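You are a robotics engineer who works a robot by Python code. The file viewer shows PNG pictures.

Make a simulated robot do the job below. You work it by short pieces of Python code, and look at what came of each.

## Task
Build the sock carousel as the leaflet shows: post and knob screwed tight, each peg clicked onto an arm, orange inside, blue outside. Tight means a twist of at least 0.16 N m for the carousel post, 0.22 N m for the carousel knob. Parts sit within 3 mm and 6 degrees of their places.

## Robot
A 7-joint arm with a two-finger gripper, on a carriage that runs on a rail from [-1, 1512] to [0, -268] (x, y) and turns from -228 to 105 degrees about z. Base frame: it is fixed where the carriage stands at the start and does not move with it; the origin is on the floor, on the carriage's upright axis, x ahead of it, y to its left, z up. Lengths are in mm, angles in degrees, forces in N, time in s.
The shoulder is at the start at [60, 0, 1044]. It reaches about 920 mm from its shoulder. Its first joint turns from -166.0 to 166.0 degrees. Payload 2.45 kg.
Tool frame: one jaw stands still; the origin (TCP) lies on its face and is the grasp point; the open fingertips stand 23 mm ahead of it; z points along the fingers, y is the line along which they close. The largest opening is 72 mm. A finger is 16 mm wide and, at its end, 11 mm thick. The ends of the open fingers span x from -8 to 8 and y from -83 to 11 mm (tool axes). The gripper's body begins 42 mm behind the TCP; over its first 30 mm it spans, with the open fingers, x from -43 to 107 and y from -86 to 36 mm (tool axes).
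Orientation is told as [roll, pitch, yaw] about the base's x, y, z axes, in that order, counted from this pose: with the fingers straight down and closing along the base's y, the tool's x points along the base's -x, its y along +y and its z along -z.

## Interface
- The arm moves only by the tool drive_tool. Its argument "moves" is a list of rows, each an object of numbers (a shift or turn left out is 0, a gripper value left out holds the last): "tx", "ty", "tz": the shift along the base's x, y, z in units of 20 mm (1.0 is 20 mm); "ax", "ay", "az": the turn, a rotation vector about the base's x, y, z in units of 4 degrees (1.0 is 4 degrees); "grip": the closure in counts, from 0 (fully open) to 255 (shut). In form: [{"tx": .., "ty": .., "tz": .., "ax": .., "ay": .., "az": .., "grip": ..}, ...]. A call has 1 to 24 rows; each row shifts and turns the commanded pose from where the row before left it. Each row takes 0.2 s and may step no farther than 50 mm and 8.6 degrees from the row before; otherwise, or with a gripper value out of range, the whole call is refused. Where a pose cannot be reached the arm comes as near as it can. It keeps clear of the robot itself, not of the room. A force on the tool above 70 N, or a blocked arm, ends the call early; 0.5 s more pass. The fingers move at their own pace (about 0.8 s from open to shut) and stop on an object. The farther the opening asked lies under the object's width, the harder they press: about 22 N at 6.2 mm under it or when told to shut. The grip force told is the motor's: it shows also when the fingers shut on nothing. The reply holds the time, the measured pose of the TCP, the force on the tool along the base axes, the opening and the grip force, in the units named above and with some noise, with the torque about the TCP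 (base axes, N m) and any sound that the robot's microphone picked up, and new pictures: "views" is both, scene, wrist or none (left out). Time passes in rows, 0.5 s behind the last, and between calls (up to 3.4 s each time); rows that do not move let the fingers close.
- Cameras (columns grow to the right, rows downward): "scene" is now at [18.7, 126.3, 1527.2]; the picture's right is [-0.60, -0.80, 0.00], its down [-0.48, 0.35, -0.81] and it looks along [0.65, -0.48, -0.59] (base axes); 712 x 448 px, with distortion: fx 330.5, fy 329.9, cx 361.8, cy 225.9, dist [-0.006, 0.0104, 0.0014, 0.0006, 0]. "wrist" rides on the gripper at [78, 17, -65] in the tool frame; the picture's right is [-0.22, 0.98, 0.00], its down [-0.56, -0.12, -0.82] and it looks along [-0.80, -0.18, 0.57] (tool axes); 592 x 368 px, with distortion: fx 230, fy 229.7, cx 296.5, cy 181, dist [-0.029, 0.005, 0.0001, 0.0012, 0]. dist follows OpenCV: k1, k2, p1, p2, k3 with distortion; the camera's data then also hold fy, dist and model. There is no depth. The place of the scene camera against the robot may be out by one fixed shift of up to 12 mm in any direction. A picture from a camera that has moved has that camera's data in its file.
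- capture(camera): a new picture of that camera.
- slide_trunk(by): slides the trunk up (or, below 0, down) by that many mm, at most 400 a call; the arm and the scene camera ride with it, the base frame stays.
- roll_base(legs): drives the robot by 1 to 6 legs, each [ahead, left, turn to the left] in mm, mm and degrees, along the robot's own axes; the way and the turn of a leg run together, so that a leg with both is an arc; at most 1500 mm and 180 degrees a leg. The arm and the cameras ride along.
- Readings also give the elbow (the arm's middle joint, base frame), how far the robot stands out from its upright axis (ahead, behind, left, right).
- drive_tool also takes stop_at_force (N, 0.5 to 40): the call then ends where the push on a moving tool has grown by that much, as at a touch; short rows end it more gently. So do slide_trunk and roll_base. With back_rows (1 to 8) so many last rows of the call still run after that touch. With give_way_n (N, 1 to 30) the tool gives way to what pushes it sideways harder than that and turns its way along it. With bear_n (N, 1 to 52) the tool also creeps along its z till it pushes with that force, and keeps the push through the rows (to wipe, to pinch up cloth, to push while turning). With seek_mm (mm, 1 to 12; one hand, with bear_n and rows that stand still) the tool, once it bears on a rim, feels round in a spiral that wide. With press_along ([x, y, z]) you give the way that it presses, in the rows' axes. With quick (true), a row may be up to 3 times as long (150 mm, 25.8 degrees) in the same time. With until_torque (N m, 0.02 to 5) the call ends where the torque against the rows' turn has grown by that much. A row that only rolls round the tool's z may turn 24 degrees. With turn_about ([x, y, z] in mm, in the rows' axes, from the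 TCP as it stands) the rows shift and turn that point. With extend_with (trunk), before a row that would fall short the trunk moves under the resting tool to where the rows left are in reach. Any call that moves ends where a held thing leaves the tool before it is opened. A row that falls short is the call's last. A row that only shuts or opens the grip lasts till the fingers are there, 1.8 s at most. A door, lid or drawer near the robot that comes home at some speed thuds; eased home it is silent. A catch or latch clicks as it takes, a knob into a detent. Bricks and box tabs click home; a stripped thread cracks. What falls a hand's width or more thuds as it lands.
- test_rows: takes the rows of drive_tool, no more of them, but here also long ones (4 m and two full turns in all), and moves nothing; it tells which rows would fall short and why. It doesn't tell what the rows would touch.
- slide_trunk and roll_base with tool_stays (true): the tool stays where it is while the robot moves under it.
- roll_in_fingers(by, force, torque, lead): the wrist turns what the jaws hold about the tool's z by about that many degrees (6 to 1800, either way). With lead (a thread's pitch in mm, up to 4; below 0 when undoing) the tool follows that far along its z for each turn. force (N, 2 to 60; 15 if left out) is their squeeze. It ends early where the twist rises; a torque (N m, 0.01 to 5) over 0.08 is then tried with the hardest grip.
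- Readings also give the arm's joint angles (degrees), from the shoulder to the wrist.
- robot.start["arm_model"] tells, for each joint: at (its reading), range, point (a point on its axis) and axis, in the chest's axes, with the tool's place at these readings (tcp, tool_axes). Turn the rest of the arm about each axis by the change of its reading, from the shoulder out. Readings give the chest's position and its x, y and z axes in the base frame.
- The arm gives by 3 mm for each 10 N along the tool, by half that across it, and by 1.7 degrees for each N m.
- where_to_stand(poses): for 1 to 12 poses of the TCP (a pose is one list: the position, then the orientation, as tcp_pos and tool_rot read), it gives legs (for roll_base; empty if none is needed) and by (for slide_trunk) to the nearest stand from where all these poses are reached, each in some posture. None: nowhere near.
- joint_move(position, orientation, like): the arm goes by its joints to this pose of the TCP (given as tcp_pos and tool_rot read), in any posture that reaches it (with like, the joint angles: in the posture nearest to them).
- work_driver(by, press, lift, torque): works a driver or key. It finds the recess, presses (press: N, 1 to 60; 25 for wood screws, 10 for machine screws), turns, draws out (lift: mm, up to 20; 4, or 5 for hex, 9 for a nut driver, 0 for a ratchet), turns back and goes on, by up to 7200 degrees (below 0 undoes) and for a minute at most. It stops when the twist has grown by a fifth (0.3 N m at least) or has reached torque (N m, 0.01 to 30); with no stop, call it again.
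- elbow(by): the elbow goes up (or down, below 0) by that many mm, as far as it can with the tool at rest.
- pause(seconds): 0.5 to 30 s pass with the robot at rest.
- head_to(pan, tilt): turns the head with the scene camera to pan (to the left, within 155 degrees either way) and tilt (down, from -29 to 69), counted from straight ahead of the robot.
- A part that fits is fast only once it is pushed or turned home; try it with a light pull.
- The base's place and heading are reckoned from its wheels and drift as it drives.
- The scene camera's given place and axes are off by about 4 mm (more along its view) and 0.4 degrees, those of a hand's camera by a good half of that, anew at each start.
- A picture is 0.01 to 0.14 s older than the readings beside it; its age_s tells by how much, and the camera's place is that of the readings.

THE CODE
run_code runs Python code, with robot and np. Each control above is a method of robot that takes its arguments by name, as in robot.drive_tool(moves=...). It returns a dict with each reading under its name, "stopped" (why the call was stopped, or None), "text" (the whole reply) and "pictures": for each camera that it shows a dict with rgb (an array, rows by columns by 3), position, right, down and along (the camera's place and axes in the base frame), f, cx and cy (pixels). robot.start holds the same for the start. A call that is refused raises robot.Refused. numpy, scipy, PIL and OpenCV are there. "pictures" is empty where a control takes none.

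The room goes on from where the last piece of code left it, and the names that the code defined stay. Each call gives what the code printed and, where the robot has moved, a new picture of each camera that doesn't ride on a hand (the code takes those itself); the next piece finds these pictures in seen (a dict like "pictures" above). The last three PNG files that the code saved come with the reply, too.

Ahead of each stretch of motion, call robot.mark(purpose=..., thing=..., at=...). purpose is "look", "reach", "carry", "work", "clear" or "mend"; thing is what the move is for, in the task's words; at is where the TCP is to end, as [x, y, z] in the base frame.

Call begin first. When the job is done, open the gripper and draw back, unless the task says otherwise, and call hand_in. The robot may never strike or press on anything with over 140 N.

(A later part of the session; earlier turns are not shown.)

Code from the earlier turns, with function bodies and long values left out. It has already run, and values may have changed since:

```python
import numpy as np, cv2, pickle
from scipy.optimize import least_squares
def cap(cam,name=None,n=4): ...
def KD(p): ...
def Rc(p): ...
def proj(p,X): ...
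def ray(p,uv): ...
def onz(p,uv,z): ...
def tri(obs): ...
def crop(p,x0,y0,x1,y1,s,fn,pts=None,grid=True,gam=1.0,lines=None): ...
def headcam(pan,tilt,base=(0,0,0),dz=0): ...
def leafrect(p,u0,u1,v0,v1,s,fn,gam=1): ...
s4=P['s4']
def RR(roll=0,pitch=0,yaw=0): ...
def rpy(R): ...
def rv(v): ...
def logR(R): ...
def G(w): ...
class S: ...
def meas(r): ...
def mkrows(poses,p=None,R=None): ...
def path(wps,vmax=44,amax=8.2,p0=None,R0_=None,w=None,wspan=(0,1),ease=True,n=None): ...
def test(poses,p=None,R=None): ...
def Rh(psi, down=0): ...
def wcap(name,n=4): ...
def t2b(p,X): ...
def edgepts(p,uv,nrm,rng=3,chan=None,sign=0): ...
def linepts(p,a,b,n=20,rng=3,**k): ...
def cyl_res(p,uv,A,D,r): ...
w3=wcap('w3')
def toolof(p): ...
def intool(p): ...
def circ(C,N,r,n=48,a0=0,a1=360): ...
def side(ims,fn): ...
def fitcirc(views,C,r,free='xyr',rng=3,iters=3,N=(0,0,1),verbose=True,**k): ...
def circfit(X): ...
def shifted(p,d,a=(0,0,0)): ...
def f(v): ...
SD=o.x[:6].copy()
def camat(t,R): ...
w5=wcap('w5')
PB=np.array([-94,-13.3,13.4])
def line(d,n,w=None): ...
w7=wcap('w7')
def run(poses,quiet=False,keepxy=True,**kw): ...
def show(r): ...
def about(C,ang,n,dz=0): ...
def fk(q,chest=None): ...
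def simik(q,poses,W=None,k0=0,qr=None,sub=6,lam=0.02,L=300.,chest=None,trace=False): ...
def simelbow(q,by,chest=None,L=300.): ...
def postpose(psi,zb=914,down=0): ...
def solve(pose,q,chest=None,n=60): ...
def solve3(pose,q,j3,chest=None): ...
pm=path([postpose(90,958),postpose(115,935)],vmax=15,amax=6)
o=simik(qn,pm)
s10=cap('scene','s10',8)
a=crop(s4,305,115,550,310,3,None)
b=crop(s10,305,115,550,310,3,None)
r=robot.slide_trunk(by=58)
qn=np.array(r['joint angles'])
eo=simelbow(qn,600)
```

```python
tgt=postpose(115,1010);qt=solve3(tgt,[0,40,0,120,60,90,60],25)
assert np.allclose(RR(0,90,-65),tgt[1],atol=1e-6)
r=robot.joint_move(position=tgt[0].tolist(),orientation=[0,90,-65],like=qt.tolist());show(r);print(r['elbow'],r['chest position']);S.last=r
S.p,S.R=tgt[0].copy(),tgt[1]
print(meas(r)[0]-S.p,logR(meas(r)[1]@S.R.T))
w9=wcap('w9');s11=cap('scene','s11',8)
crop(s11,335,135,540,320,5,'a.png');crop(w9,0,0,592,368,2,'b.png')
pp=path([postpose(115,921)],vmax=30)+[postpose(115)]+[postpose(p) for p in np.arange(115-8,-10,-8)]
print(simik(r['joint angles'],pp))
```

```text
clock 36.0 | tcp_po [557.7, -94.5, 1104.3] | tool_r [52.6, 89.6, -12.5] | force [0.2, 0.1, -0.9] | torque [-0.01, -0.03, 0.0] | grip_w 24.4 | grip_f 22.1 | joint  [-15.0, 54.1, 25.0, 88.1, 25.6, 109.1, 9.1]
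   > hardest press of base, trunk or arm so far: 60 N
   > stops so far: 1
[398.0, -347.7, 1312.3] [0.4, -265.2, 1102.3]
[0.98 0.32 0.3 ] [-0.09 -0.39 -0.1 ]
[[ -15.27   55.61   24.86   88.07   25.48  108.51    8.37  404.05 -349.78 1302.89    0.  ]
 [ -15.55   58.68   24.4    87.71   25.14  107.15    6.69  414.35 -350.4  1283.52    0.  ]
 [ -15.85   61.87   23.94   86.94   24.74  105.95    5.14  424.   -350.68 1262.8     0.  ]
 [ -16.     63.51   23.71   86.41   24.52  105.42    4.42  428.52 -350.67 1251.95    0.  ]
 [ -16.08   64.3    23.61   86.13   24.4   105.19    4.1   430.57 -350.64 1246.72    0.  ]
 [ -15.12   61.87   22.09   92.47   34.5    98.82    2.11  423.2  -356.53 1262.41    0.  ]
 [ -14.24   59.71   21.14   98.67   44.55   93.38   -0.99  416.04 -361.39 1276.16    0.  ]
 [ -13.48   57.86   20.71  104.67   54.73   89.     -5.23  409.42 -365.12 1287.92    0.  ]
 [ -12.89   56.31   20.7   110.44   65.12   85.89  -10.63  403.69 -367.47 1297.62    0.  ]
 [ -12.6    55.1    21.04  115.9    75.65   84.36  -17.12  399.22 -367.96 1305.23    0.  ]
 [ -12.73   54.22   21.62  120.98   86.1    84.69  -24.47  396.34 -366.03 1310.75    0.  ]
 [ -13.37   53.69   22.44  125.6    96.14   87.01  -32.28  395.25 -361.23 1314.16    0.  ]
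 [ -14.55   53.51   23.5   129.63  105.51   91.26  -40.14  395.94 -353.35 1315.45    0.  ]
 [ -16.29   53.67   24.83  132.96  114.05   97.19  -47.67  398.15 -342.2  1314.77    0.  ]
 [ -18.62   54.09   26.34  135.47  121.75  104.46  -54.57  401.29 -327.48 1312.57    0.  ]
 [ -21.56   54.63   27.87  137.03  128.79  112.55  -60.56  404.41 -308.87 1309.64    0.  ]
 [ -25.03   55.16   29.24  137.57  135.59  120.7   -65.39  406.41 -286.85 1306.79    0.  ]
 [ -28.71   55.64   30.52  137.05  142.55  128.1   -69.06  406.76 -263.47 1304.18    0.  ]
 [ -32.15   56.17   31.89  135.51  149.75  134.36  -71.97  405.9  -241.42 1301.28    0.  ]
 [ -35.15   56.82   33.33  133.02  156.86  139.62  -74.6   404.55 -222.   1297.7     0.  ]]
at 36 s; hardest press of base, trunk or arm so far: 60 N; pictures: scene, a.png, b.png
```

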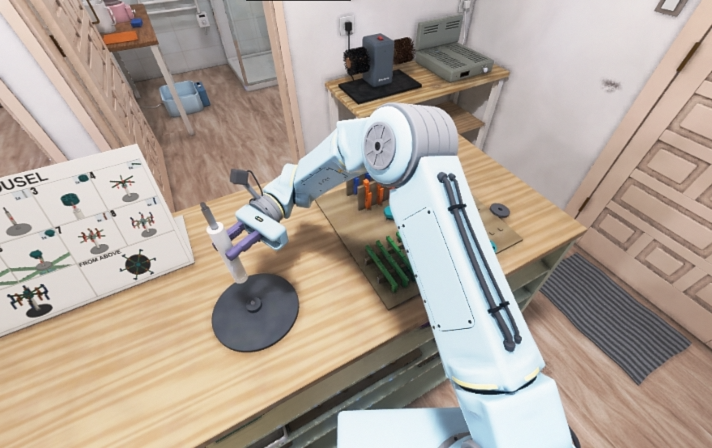

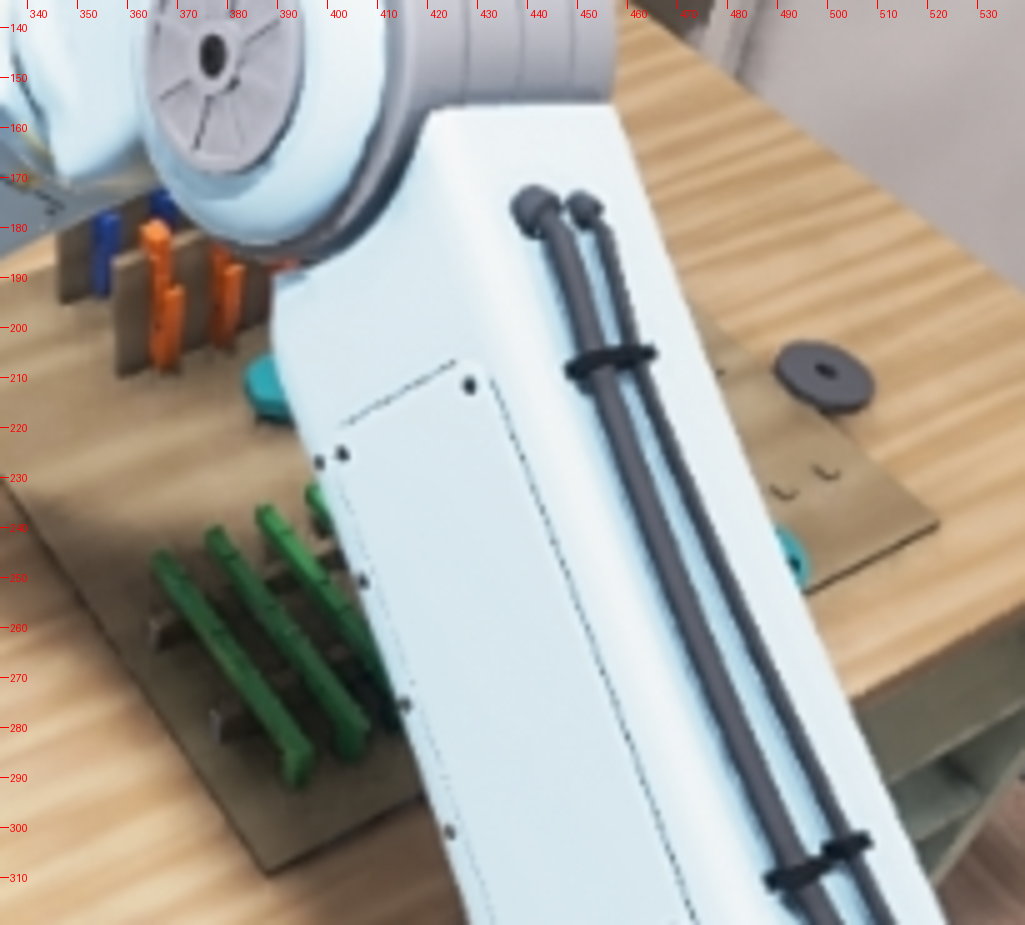

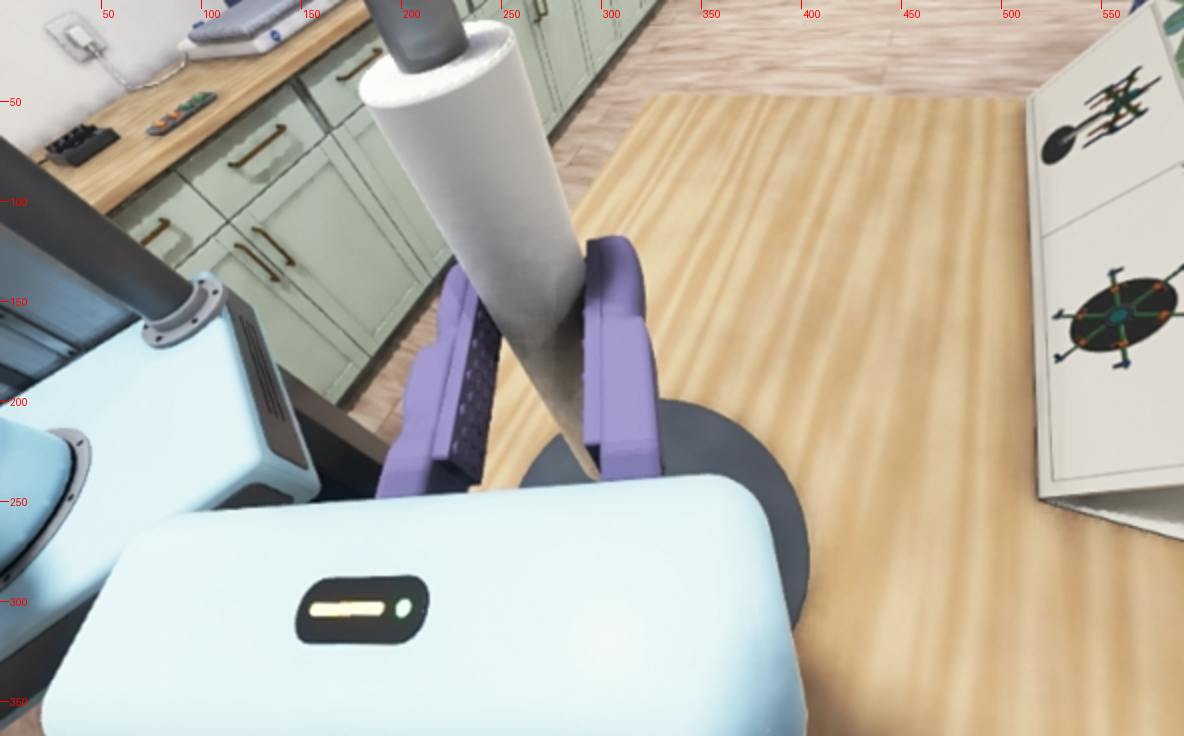

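```python
def postfit(w):
    c=intool(w)
    E=np.vstack([linepts(w,(185,60),(219,119),rng=4),linepts(w,(254,174),(284,222),n=10),linepts(w,(259,30),(288,112),rng=4)])
    f=lambda x:cyl_res(c,E,np.array([0,x[0],x[1]]),np.array([1,x[2],x[3]]),13)
    o=least_squares(f,[-13,13,0,0],loss='soft_l1',f_scale=.1);print(o.x[:2],np.degrees(o.x[2:]),np.std(o.fun).round(3),'foot',o.x[:2]-94*o.x[2:]);return o.x
for w in (w3,w5,w7,w9): xf=postfit(w)
x,e=fitcirc([(w9,[(20,95)])],[538.5,-88.5,884],95,free='xy')
x,e=fitcirc([(shifted(s11,SD[:3],SD[3:]),[(-100,-30),(20,110)])],[538.5,-88.5,886.6],94.1,free='xy')
x,e=fitcirc([(shifted(s4,SD[:3],SD[3:]),[(-100,-30),(20,110)])],[538.5,-88.5,886.6],94.1,free='xy')
```

```text
[-13.53  13.44] [ 0.04 -0.22] 0.053 foot [-13.59  13.8 ]
[-13.96  14.21] [-0.51  0.75] 0.235 foot [-13.12  12.99]
[-14.41  15.13] [ 0.28 -0.25] 0.286 foot [-14.87  15.54]
[-13.58  14.36] [ 0.41 -0.1 ] 0.138 foot [-14.25  14.52]
{'x': 539.32, 'y': -89.54, 'z': 884.0, 'r': 95.0} rms 0.1 19
{'x': 539.0, 'y': -90.48, 'z': 886.6, 'r': 94.1} rms 0.18 41
{'x': 538.57, 'y': -90.22, 'z': 886.6, 'r': 94.1} rms 0.11 41
at 36 s; hardest press of base, trunk or arm so far: 60 N; pictures: none, as the robot has not moved
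```

```python
robot.mark(purpose='carry',thing='carousel post',at=postpose(115)[0].round().tolist())
r=run(path([postpose(115,922)],vmax=30));print(r['elbow'])
w=wcap('tmp',1);t,R=toolof(w);b1=t+R@PB;b2=meas(r)[0]+meas(r)[1]@PB;print(b1,b2)
e=np.array([539,-88.4])-(b1+b2)[:2]/2
r=run([(S.p+[e[0]*.8,e[1]*.8,-3],S.R)]+[(S.p+[e[0]*.8,e[1]*.8,-3-1.5*i],S.R) for i in range(1,7)],stop_at_force=5)
print(meas(r)[0]+meas(r)[1]@PB,r['elbow'])
```

```text
clock 37.2 | tcp_po [555.6, -94.2, 1015.1] | tool_r [62.4, 89.7, -2.7] | force [0.5, -1.0, -1.9] | torque [-0.02, -0.06, -0.03] | grip_w 24.4 | grip_f 21.7 | joint  [-15.9, 63.4, 23.9, 86.8, 24.8, 104.8, 4.3]
   > joints allow a turn about the tool's z of: [220.0, -250.0]
   > hardest press of base, trunk or arm so far: 60 N
   > stops so far: 1
   err [-1.12  0.62 -0.9 ] [-0.01 -0.3  -0.1 ]
[429.2, -350.4, 1252.0]
[538.27 -88.6  920.84] [538.39 -87.67 921.01]
clock 38.8 | tcp_po [556.7, -94.3, 1009.7] | tool_r [64.9, 89.7, -0.4] | force [0.2, -0.1, 0.4] | torque [-0.02, 0.03, -0.03] | grip_w 24.4 | grip_f 22.0 | joint  [-15.8, 64.2, 23.8, 86.2, 24.4, 104.9, 4.1]
   > joints allow a turn about the tool's z of: [220.0, -250.0]
   > hardest press of base, trunk or arm so far: 60 N
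   > stops so far: 1
   > stopped in row 5: the force on the tool changed by as much as was asked; the commanded pose now lies on the row's line, as far along as the tool got
   err [-0.56  0.74  0.  ] [-0.  -0.3 -0.3]
[539.51 -87.69 915.61] [429.9, -350.7, 1246.2]
at 39 s; hardest press of base, trunk or arm so far: 60 N; pictures: scene
```

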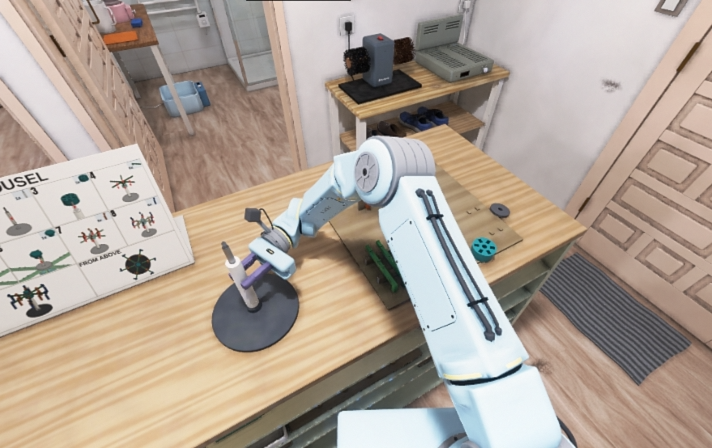

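```python
robot.mark(purpose='work',thing='carousel post',at=S.p.round().tolist())
Rk=S.R.copy()
r=run([(S.p,S.R)]*3,bear_n=8,press_along=[0,0,-1],seek_mm=3)
print(meas(r)[0]+meas(r)[1]@PB,r['elbow'])
```

```text
clock 43.5 | tcp_po [556.7, -94.1, 1009.6] | tool_r [144.3, 89.8, 80.0] | force [1.4, 1.2, 0.3] | torque [-0.05, 0.0, -0.06] | grip_w 24.4 | grip_f 22.0 | joint  [-15.8, 64.6, 24.2, 85.5, 23.2, 105.8, 4.3]
   > mean force: [-0.43, -1.79, 6.39]
   > joints allow a turn about the tool's z of: [220.0, -250.0]
   > the tool went since the first touch: [-0.1, 0.2, -0.1]
   > hardest press of base, trunk or arm so far: 60 N
   > stops so far: 1
   > stopped in row 3: it sank and bears again, or is held from two sides; the commanded pose is now the measured one
   err [0. 0. 0.] [0. 0. 0.]
[538.96 -87.47 915.61] [430.7, -351.7, 1243.6]
at 44 s; hardest press of base, trunk or arm so far: 60 N; pictures: scene
```

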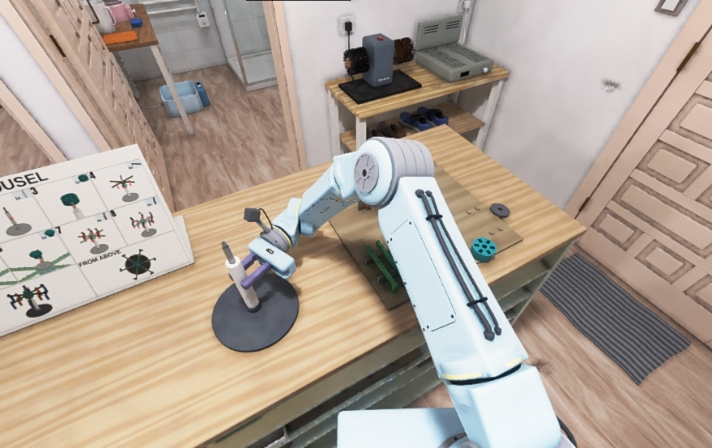

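```python
C=S.p+S.R@np.array([0,-13.2,13.9]);print(C)
pt=about(C,-112,14)
print(simik(S.last['joint angles'],pt)[[6,13]])
r=run(pt[:7],bear_n=5,press_along=[0,0,-1]);print(meas(r)[0]+meas(r)[1]@PB,r['elbow'])
if r['elbow'][2]>1230 and not r['stopped']:
    pt=about(np.r_[C[:2],S.p[2]],-56,7)
    r=run(pt,bear_n=5,press_along=[0,0,-1]);print(meas(r)[0]+meas(r)[1]@PB,r['elbow'])
w10=wcap('w10');s12=cap('scene','s12',8)
a=crop(s12,190,205,305,350,6,None,gam=.7);b=crop(w10,0,0,592,260,2,None);side([a,b],'a.png')
```

```text
[ 538.78  -87.3  1009.61]
[[ -12.98   53.65   22.87  125.36   95.42   86.51  -31.81  394.63 -363.2  1314.37    0.  ]
 [ -31.79   56.05   32.15  135.76  148.94  134.24  -72.38  405.76 -243.52 1301.97    0.  ]]
clock 45.4 | tcp_po [544.1, -106.0, 1008.2] | tool_r [153.9, 89.3, 33.7] | force [2.5, 1.9, 4.6] | torque [0.02, -0.13, -0.06] | grip_w 24.4 | grip_f 21.7 | joint  [-11.9, 54.5, 24.0, 124.9, 95.0, 85.8, -32.1]
   > joints allow a turn about the tool's z of: [200.0, -140.0]
   > hardest press of base, trunk or arm so far: 60 N
   > stops so far: 1
   err [ 0.94 -0.04  0.  ] [ 0.31 -0.4   0.1 ]
[540.3  -87.09 914.28] [396.1, -370.3, 1310.5]
clock 47.3 | tcp_po [527.8, -102.4, 1008.3] | tool_r [146.5, 89.4, -29.6] | force [5.7, 3.4, 3.2] | torque [-0.07, 0.01, -0.03] | grip_w 24.4 | grip_f 21.6 | joint  [-30.6, 57.0, 32.9, 135.5, 146.9, 135.1, -74.3]
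   > joints allow a turn about the tool's z of: [320.0, -120.0]
   > hardest press of base, trunk or arm so far: 60 N
   > stops so far: 1
   err [ 2.04 -1.03  0.  ] [-0.19 -0.35  0.2 ]
[541.12 -88.71 914.35] [407.8, -252.3, 1297.1]
at 47 s; hardest press of base, trunk or arm so far: 60 N; pictures: scene, a.png
```

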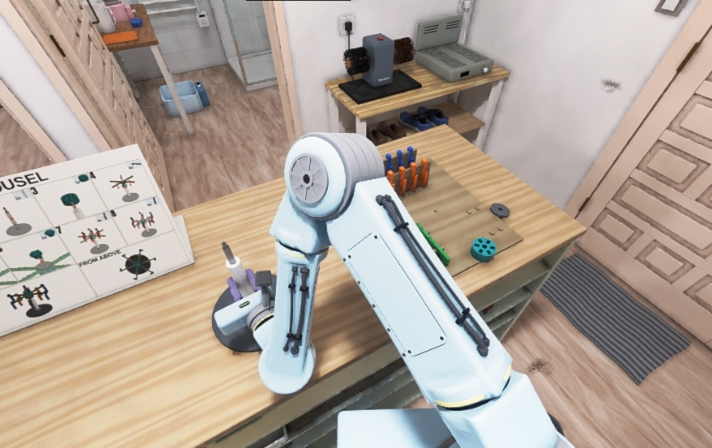

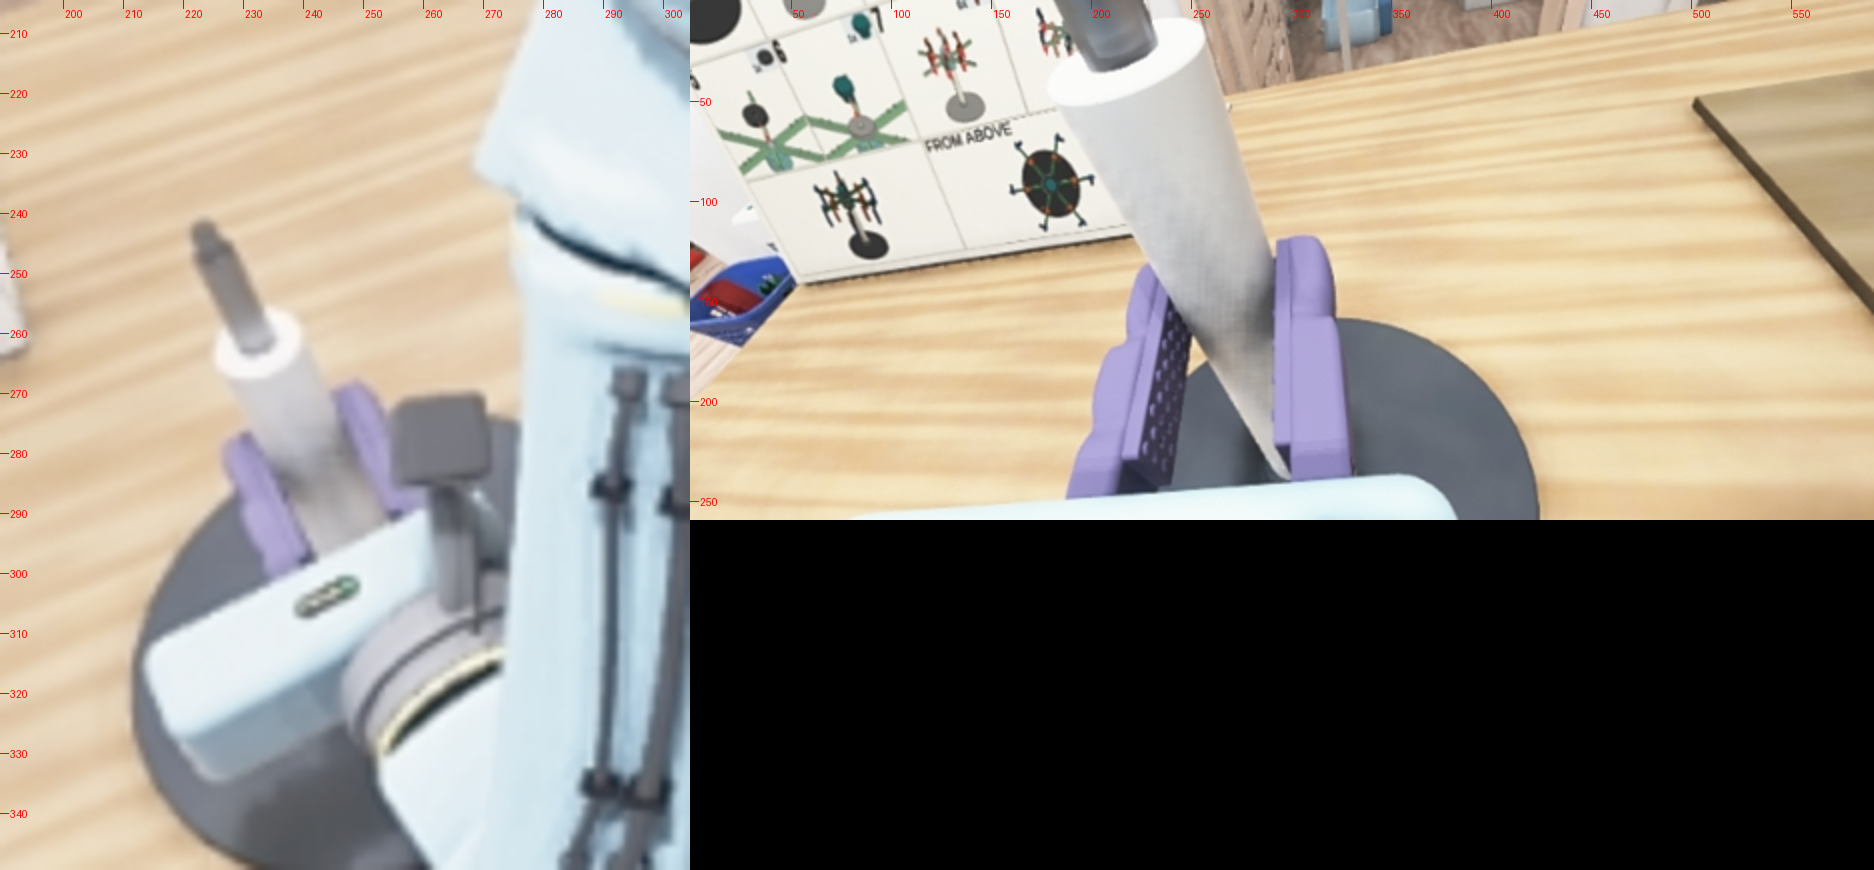

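```python
r=run([(S.p+[0.8,0.5,0.5],S.R),(S.p+[0.8,0.5,1.6],S.R)]+[(S.p+[0.8,0.5,1.6],S.R)]*2);print(meas(r)[0]+meas(r)[1]@PB)
```

```text
clock 48.1 | tcp_po [527.9, -102.3, 1008.2] | tool_r [151.3, 89.5, -25.0] | force [2.7, 1.3, 0.1] | torque [-0.05, -0.03, 0.0] | grip_w 24.4 | grip_f 21.7 | joint  [-30.6, 57.0, 32.9, 135.5, 146.8, 135.1, -74.2]
   > mean force: [3.29, 2.07, -0.14]
   > joints allow a turn about the tool's z of: [320.0, -120.0]
   > hardest press of base, trunk or arm so far: 60 N
   > stops so far: 1
   err [ 1.34 -1.43 -1.7 ] [-0.11 -0.28  0.  ]
[541.16 -88.51 914.25]
at 48 s; hardest press of base, trunk or arm so far: 60 N; pictures: scene
```

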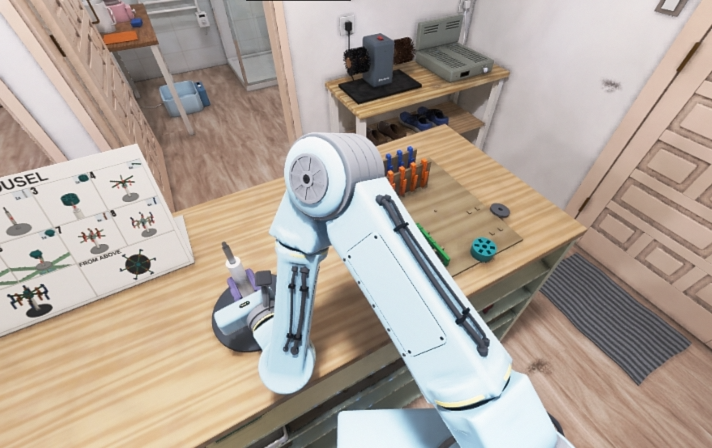

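```python
S.p[2]-=1.7
r=run([(S.p+[0.8,0.5,2.2],S.R)]*3);print(meas(r)[0]+meas(r)[1]@PB)
```

```text
clock 48.8 | tcp_po [528.0, -102.4, 1008.3] | tool_r [148.2, 89.5, -27.6] | force [2.0, 3.2, -8.3] | torque [0.0, -0.08, 0.02] | grip_w 24.4 | grip_f 21.9 | joint  [-30.5, 56.9, 33.0, 135.6, 146.8, 134.9, -74.1]
   > mean force: [1.77, 3.55, -7.95]
   > joints allow a turn about the tool's z of: [320.0, -120.0]
   > hardest press of base, trunk or arm so far: 60 N
   > stops so far: 1
   err [ 0.64 -2.03 -2.1 ] [-0.13 -0.27  0.5 ]
[541.12 -88.53 914.34]
at 49 s; hardest press of base, trunk or arm so far: 60 N; pictures: scene
```

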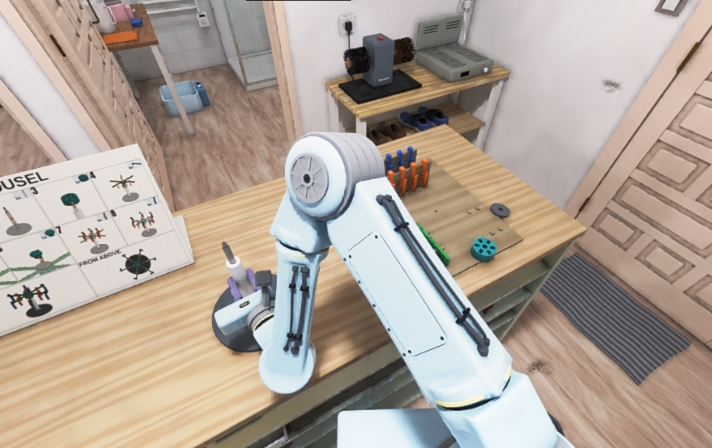

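```python
AX=np.array([539.5,-88.5])
def around(z,psi,down,yo=19,d=0):
    R=Rh(psi,down);h=np.array([np.cos(np.radians(psi)),np.sin(np.radians(psi)),0])
    return (np.r_[AX,z]+R[:,1]*yo-h*d,R)
p1=[(S.p+[0,0,-2.0],S.R,40)]
p2=path([around(1022,3,3,d=13),around(1060,3,20,d=13),around(1090,3,50,d=8),around(1108,3,90,d=0)],p0=p1[0][0],R0_=p1[0][1])
o=simik(S.last['joint angles'],p1+p2);print(o)
for q in p2:
    zs=np.linspace(914,1115,30);X=(np.c_[np.tile(AX,(30,1)),zs]-q[0])@q[1];m=(X[:,0]>-55)&(X[:,0]<120)
    print(q[0].round(0),'min z in tool',X[m,2].min().round(0),'y',X[0,1].round(1))
```

```text
[[ -30.59   56.88   33.6   135.46  147.76  134.88  -74.3   409.65 -249.33 1297.12    0.  ]
 [ -25.05   54.84   40.09  137.04  154.47  127.52  -73.68  403.61 -280.03 1311.81    0.  ]
 [ -16.34   53.35   52.74  137.69  164.    114.55  -75.12  393.39 -325.64 1325.78   12.04]
 [  -5.39   61.62   72.08  137.41  164.    113.06  -91.9   404.59 -392.54 1284.67   35.29]
 [  -0.65   80.07   92.32  135.12  164.    126.21 -122.93  428.83 -436.   1173.62   24.87]
 [  -2.43   91.27  105.2   131.76  164.    140.04 -146.21  438.44 -428.2  1103.14    8.7 ]
 [  -4.72   95.05  112.67  127.96  164.    149.75 -159.53  442.58 -414.1  1081.08    4.68]
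 [  -6.62   96.22  117.56  123.67  164.    158.19 -169.45  445.74 -402.38 1075.72    3.33]
 [  -7.78   95.73  120.34  119.07  164.    163.79 -172.    447.95 -395.4  1080.83    9.76]
 [  -8.34   94.35  121.95  114.36  164.    164.   -172.    449.21 -392.22 1091.55   31.44]
 [  -8.65   92.67  122.98  109.6   164.    164.   -172.    449.79 -390.46 1104.03   53.68]
 [  -8.75   90.76  123.44  104.81  164.    164.   -172.    449.64 -389.82 1117.83   75.89]
 [  -8.68   88.64  123.32  100.02  164.    164.   -172.    448.71 -390.04 1132.81   98.23]
 [  -8.58   87.48  123.06   97.66  164.    164.   -172.    447.92 -390.38 1140.81  109.5 ]]
[ 528. -108. 1023.] min z in tool 7.0 y -19.0
[ 528. -108. 1044.] min z in tool -1.0 y -19.0
[ 528. -108. 1058.] min z in tool -6.0 y -19.0
[ 528. -108. 1068.] min z in tool -9.0 y -19.0
[ 529. -108. 1077.] min z in tool -12.0 y -19.0
[ 531. -108. 1084.] min z in tool -13.0 y -19.0
[ 532. -108. 1089.] min z in tool -14.0 y -19.0
[ 534. -108. 1094.] min z in tool -14.0 y -19.0
[ 535. -108. 1098.] min z in tool -13.0 y -19.0
[ 537. -108. 1102.] min z in tool -11.0 y -19.0
[ 538. -108. 1105.] min z in tool -9.0 y -19.0
[ 540. -108. 1107.] min z in tool -8.0 y -19.0
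[ 540. -107. 1108.] min z in tool -7.0 y -19.0
at 49 s; hardest press of base, trunk or arm so far: 60 N; pictures: none, as the robot has not moved
```

```python
def chk(p2):
    w=[]
    for q in p2:
        zs=np.linspace(914,1115,30);X=(np.c_[np.tile(AX,(30,1)),zs]-q[0])@q[1];m=(X[:,0]>-55)&(X[:,0]<120);w.append(X[m,2].min())
    return min(w)
cands={
'a':[around(1022,10,0,d=13),around(1060,40,10,d=13),around(1090,80,40,d=8),around(1108,100,90,d=0)],
'b':[around(1022,10,0,d=13),around(1060,45,5,d=13),around(1090,90,30,d=8),around(1108,110,90,d=0)],
'c':[around(1022,10,2,d=13),around(1060,35,15,d=13),around(1090,65,45,d=8),around(1108,90,90,d=0)],
}
PP={}
for k,c in cands.items():
    p2=path(c,p0=p1[0][0],R0_=p1[0][1]);PP[k]=p2
    o=simik(S.last['joint angles'],p1+p2);print(k,len(p2),chk(p2));print(o[::2].round(0),o[-1].round(0))
```

```text
a 19 -12.271604102835033
[[ -31.   57.   34.  135.  148.  135.  -74.  410. -249. 1297.    0.]
 [ -20.   53.   37.  139.  144.  117.  -68.  397. -310. 1322.    0.]
 [  -9.   48.   41.  138.  142.   88.  -54.  367. -365. 1353.    0.]
 [  -2.   44.   44.  133.  135.   61.  -37.  337. -396. 1377.    0.]
 [   4.   42.   50.  126.  123.   34.  -17.  318. -420. 1385.    0.]
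 [  17.   67.   84.  117.  111.  -20.    4.  350. -528. 1254.    0.]
 [  13.   73.   92.  108.  135.  -47.  -10.  374. -515. 1223.    0.]
 [   8.   66.   89.  102.  143.  -62.  -10.  380. -473. 1268.    0.]
 [   1.   60.   84.   96.  149.  -77.  -10.  383. -424. 1303.    0.]
 [  -7.   55.   77.   91.  154.  -91.   -9.  385. -372. 1327.    0.]] [  -9.   54.   75.   89.  155.  -94.   -9.  385. -359. 1331.    0.]
b 20 -10.952269315733021
[[ -31.   57.   34.  135.  148.  135.  -74.  410. -249. 1297.    0.]
 [ -21.   53.   36.  139.  142.  118.  -68.  398. -309. 1321.    0.]
 [ -11.   49.   38.  137.  135.   92.  -54.  373. -362. 1346.    0.]
 [  -4.   46.   39.  132.  122.   69.  -35.  350. -395. 1364.    0.]
 [   0.   43.   41.  124.  103.   49.  -10.  331. -407. 1378.    0.]
 [  -1.   42.   41.  114.   69.   44.   22.  328. -398. 1385.    0.]
 [  -9.   40.   33.  104.   40.   56.   40.  332. -362. 1392.    0.]
 [ -18.   35.   25.  100.   25.   56.   52.  316. -316. 1414.    0.]
 [ -29.   32.   16.   96.    8.   59.   63.  302. -273. 1425.    0.]
 [ -40.   32.    9.   92.   -9.   64.   71.  292. -233. 1428.    0.]
 [ -47.   32.    4.   89.  -21.   69.   76.  287. -204. 1425.    0.]] [ -47.   32.    4.   89.  -21.   69.   76.  287. -204. 1425.    0.]
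c 17 -12.789960766423794
[[ -31.   57.   34.  135.  148.  135.  -74.  410. -249. 1297.    0.]
 [ -18.   53.   40.  139.  149.  112.  -68.  395. -320. 1324.    0.]
 [  -6.   47.   47.  138.  152.   79.  -55.  358. -380. 1360.    0.]
 [   2.   42.   51.  133.  153.   47.  -42.  322. -405. 1388.    0.]
 [   7.   41.   58.  125.  152.   16.  -31.  306. -423. 1395.    0.]
 [   9.   46.   67.  115.  156.  -14.  -26.  317. -443. 1375.    0.]
 [   3.   43.   65.  107.  160.  -36.  -23.  321. -409. 1387.    0.]
 [  -5.   42.   60.   99.  164.  -56.  -20.  330. -368. 1392.    0.]
 [ -13.   43.   57.   91.  164.  -76.  -16.  345. -330. 1385.    2.]] [ -15.   44.   57.   89.  164.  -81.  -14.  350. -322. 1381.    1.]
at 49 s; hardest press of base, trunk or arm so far: 60 N; pictures: none, as the robot has not moved
```

```python
robot.mark(purpose='reach',thing='carousel post',at=around(1076,110,90)[0].round().tolist())
p1=[(S.p+[0,0,-2.0],S.R),(S.p+[0,0,-2.0],S.R,42)]
r=run(p1,quiet=True)
p2=path(cands['b'])
r=run(p2[:10]);print(r['elbow'])
if r['elbow'][2]>1300 and r['joint angles'][5]>25 and r['joint angles'][4]<110 and not r['stopped']:
    r=run(p2[10:]);print(r['elbow'])
w11=wcap('w11');s13=cap('scene','s13',8)
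a=crop(s13,190,180,305,350,5,None,gam=.7);b=crop(w11,0,0,592,368,2,None);side([a,b],'a.png')
```

```text
clock 52.0 | tcp_po [557.5, -102.6, 1084.2] | tool_r [5.5, 67.2, -98.1] | force [-0.1, -0.1, 0.1] | torque [0.01, -0.05, -0.01] | grip_w 41.6 | grip_f 0.0 | joint  [-0.2, 42.6, 41.8, 114.0, 68.4, 43.5, 22.3]
   > joints allow a turn about the tool's z of: [160.0, -320.0]
   > hardest press of base, trunk or arm so far: 60 N
   > stops so far: 1
   err [ 1.01 -1.17  0.9 ] [ 0.09 -0.1  -0.1 ]
[328.5, -401.7, 1383.2]
clock 54.2 | tcp_po [556.8, -84.2, 1108.8] | tool_r [-0.1, 0.2, -70.0] | force [0.3, 0.5, -0.3] | torque [-0.01, 0.02, 0.0] | grip_w 41.6 | grip_f 0.1 | joint  [-46.5, 32.2, 4.5, 89.3, -21.5, 68.8, 75.5]
   > joints allow a turn about the tool's z of: [200.0, -270.0]
   > hardest press of base, trunk or arm so far: 60 N
   > stops so far: 1
   err [-0.55 -2.2   0.8 ] [0.15 0.16 0.  ]
[283.8, -205.5, 1425.3]
at 54 s; hardest press of base, trunk or arm so far: 60 N; pictures: scene, a.png
```

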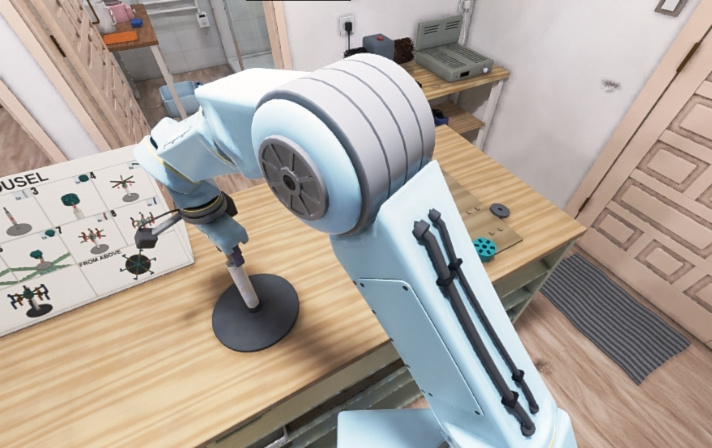

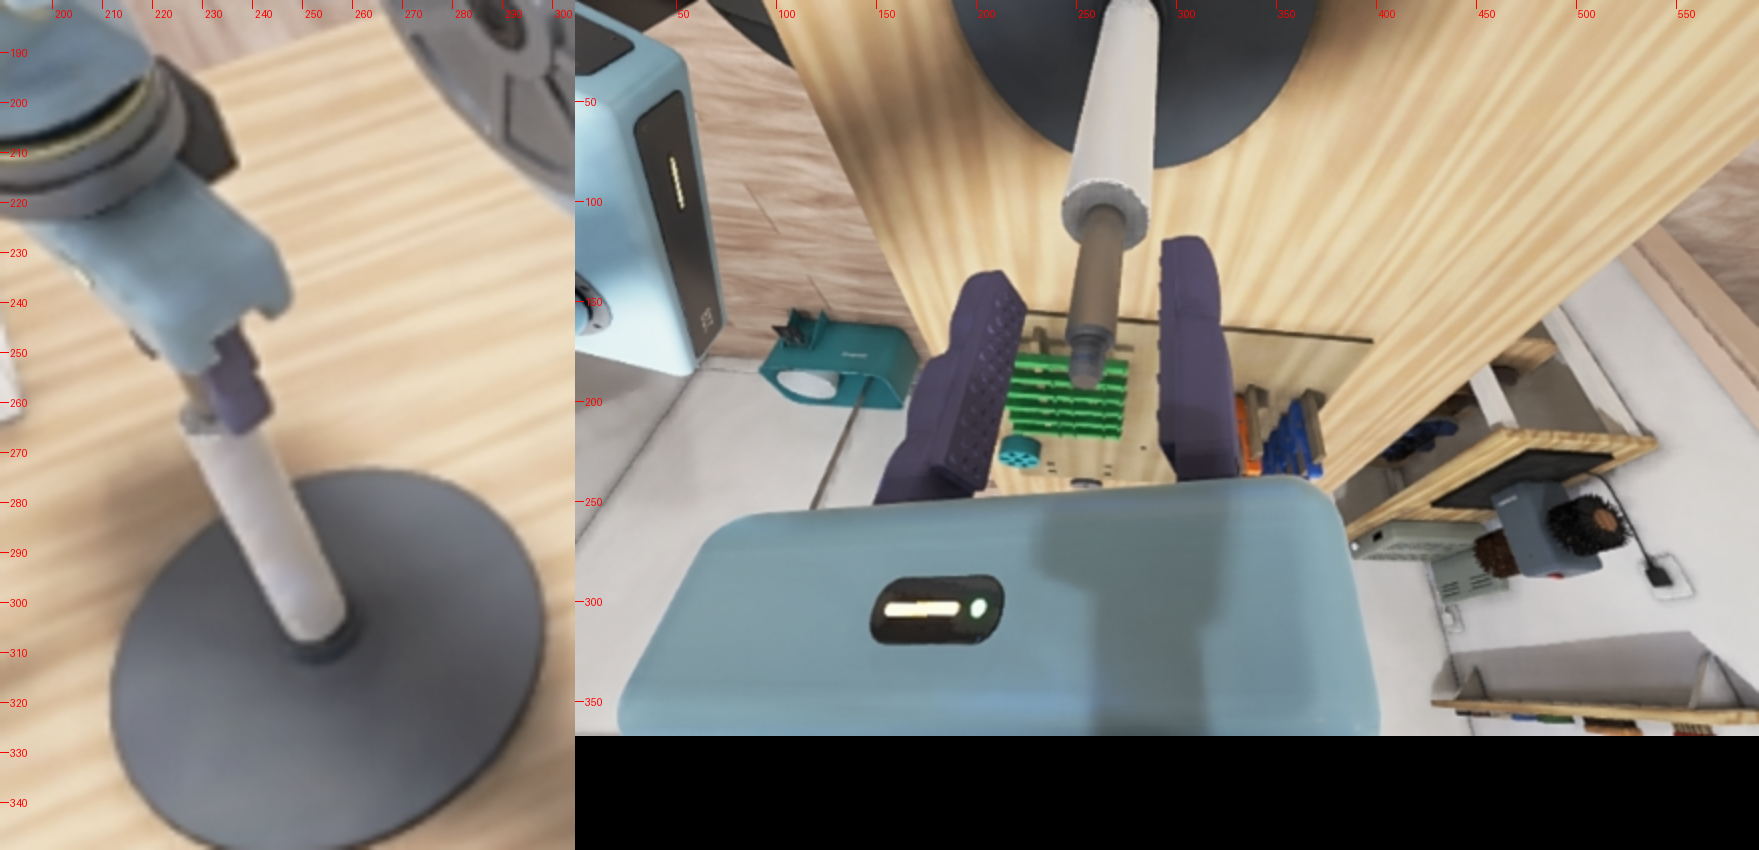

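```python
E=np.vstack([linepts(w11,(264,12),(245,92),rng=4),linepts(w11,(291.5,12),(287.5,98),rng=4)])
f=lambda x:cyl_res(w11,E,np.array([x[0],x[1],1000]),np.array([0,0,1.]),13)
o=least_squares(f,AX,loss='soft_l1',f_scale=.1);print(o.x,np.std(o.fun));A2=o.x
def zon(p,uv,A):
    d=ray(p,uv)[0];o=np.array(p['position']);s=((A-o[:2])@d[:2])/(d[:2]@d[:2]);X=o+s*d;return X[2],X[:2]-A
print(zon(w11,(265,107.5),A2),zon(w11,(258,168),A2),zon(w11,(254.6,187.5),A2))
L=[proj(w11,circ([*A2,z],[0,0,1],r)) for z,r in ((1064,13),(1064,6),(1102,6),(1113,3.5))]
crop(w11,225,60,305,205,7,'a.png',lines=L,gam=.8)
```

```text
[539.01 -91.54] 0.06937557687189026
(np.float64(1062.3532334724184), array([ 0., -0.])) (np.float64(1106.8168929192973), array([ 0.4 , -0.03])) (np.float64(1117.7478804857903), array([-0.,  0.]))
at 54 s; hardest press of base, trunk or arm so far: 60 N; pictures: a.png
```

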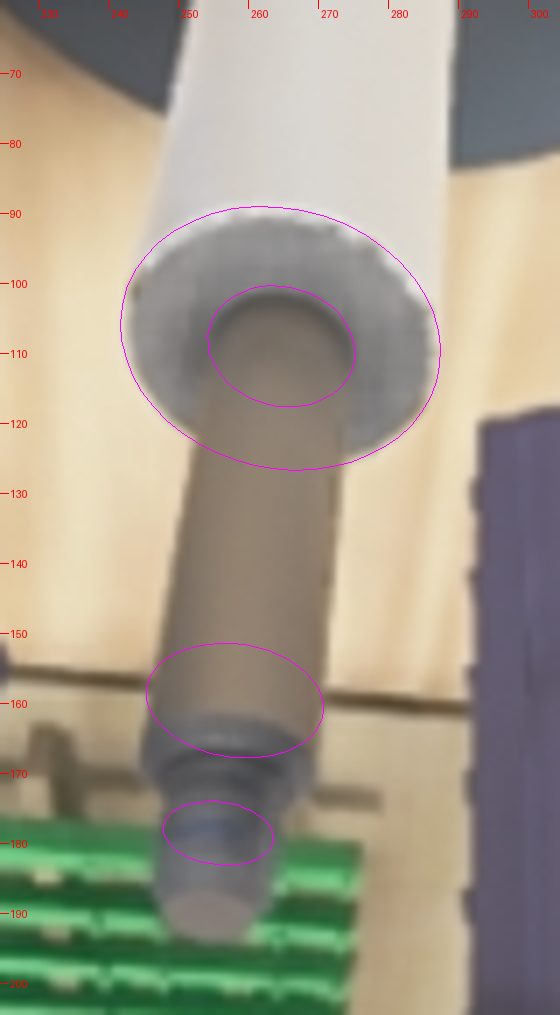

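```python
AX=np.array([539.2,-89.5])
tg=around(1082,110,90,yo=15.5)
r=run(path([(tg[0]+[0,0.8,-0.5],tg[1])],vmax=12,w=35))
w12=wcap('w12')
print(toolof(w11)[0]-w11['cmd'][0],toolof(w12)[0]-w12['cmd'][0])
L=[proj(w12,circ([*A,z],[0,0,1],r)) for A in (AX,) for z,r in ((1064,13),(1107,6),(1120,3))]
crop(w12,190,60,340,260,6,'a.png',lines=L,gam=.7)
```

```text
clock 55.9 | tcp_po [555.3, -86.9, 1082.3] | tool_r [0.0, 0.1, -70.0] | force [-1.0, -0.6, 0.7] | torque [0.01, -0.02, 0.0] | grip_w 34.7 | grip_f 0.0 | joint  [-46.5, 33.4, 4.4, 92.2, -20.1, 63.8, 77.4]
   > joints allow a turn about the tool's z of: [210.0, -280.0]
   > hardest press of base, trunk or arm so far: 60 N
   > stops so far: 1
   err [ 1.53 -3.5   0.8 ] [0.09 0.03 0.  ]
[-0.88 -3.36  0.11] [-0.51 -2.94  1.1 ]
at 56 s; hardest press of base, trunk or arm so far: 60 N; pictures: scene, a.png
```

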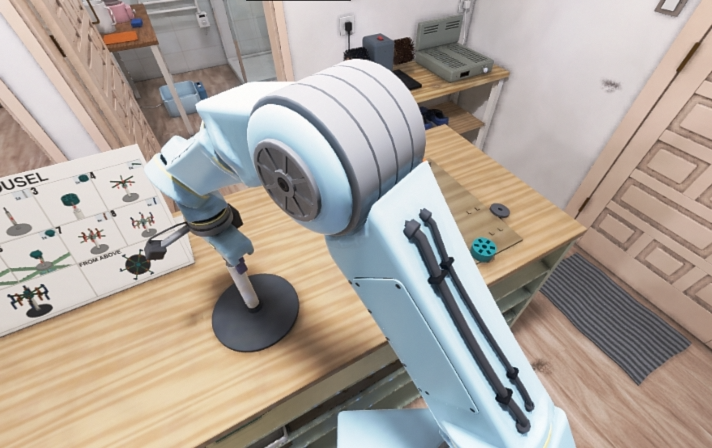

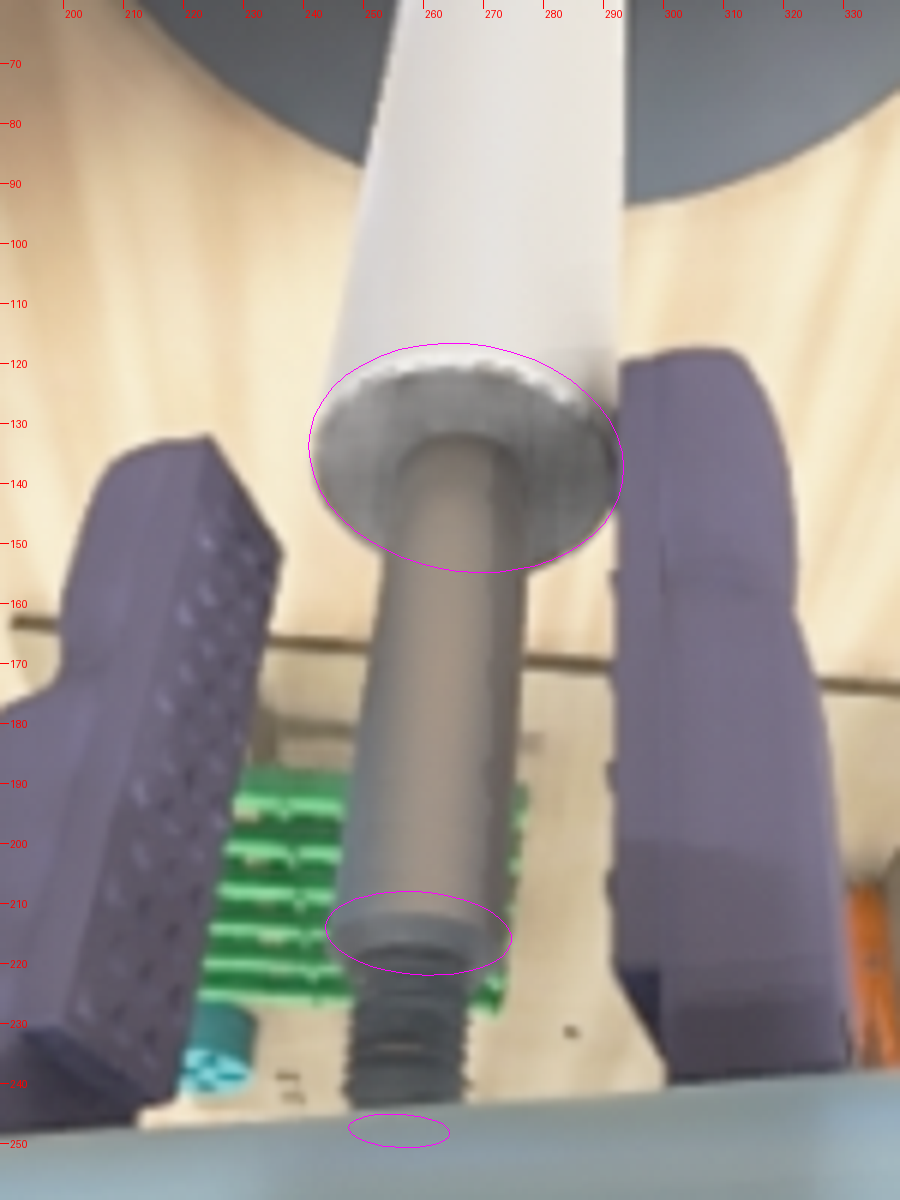

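```python
c=intool(w12)
E=np.vstack([linepts(w12,(265.5,20),(244,123),rng=4),linepts(w12,(294,20),(293,112),rng=3)])
Es=np.vstack([linepts(w12,(253.3,155),(245.5,208),rng=2),linepts(w12,(277,157),(274.5,186),rng=2)])
f=lambda x:cyl_res(c,E,np.array([x[0],x[1],0]),np.array([0,0,1.]),13)
o=least_squares(f,[0,-15],loss='soft_l1',f_scale=.1);print(o.x,np.std(o.fun));a=o.x
f=lambda x:cyl_res(c,Es,np.array([x[0],x[1],0]),np.array([0,0,1.]),6)
o=least_squares(f,[0,-15],loss='soft_l1',f_scale=.1);print(o.x,np.std(o.fun))
t,R=toolof(w12);print(t+R@[a[0],a[1],0],(np.r_[AX,1064]-t)@R)
# top face ring
ring=[(242,135),(246,126),(256,121),(266,120),(277,122),(286,128),(246,145),(252,151),(283,152.5),(289,147)]
def f(x): 
    X=onz(c,ring,x[2]);return np.linalg.norm(X[:,:2]-x[:2],axis=1)-12.5
o=least_squares(f,[0,-15,18]);print(o.x,np.std(o.fun))
```

```text
[  0.06 -15.07] 0.06680705493265017
[ -1.89 -15.93] 0.08670068238504368
[ 539.06  -91.43 1082.6 ] [  1.76 -14.28  18.61]
[ -0.03 -15.14  19.42] 0.1411140786618619
at 56 s; hardest press of base, trunk or arm so far: 60 N; pictures: none, as the robot has not moved
```

```python
r=run(line(S.R@np.array([0,-1.2,2.8]),1),quiet=True)
robot.mark(purpose='work',thing='carousel post',at=(S.p+[0,0,-6]).round().tolist())
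r=robot.roll_in_fingers(by=1800,force=15,torque=0.25,lead=1.25);show(r);S.last=r;print(r['elbow'])
S.p,S.R=meas(r);S.w=r['grip_width']
w13=wcap('w13');s14=cap('scene','s14',8)
a=crop(s14,190,180,305,350,5,None,gam=.7);b=crop(w13,0,0,592,368,2,None);side([a,b],'a.png')
```

```text
clock 95.8 | tcp_po [516.7, -93.6, 1087.5] | tool_r [0.5, -0.1, -79.5] | force [-0.3, 0.6, -0.6] | torque [-0.01, 0.02, -0.01] | grip_w 71.8 | grip_f 0.2 | joint  [-88.1, 40.8, -57.6, 100.5, 19.3, 71.5, 49.3]
   > hardest press of base, trunk or arm so far: 60 N
   > stops so far: 1
   > stopped: the force on the tool changed by as much as was asked; the commanded pose is now the measured one
   > fingers rolled: 190.0
   > strokes: 3
[219.0, -64.7, 1395.9]
at 96 s; hardest press of base, trunk or arm so far: 60 N; pictures: scene, a.png
```

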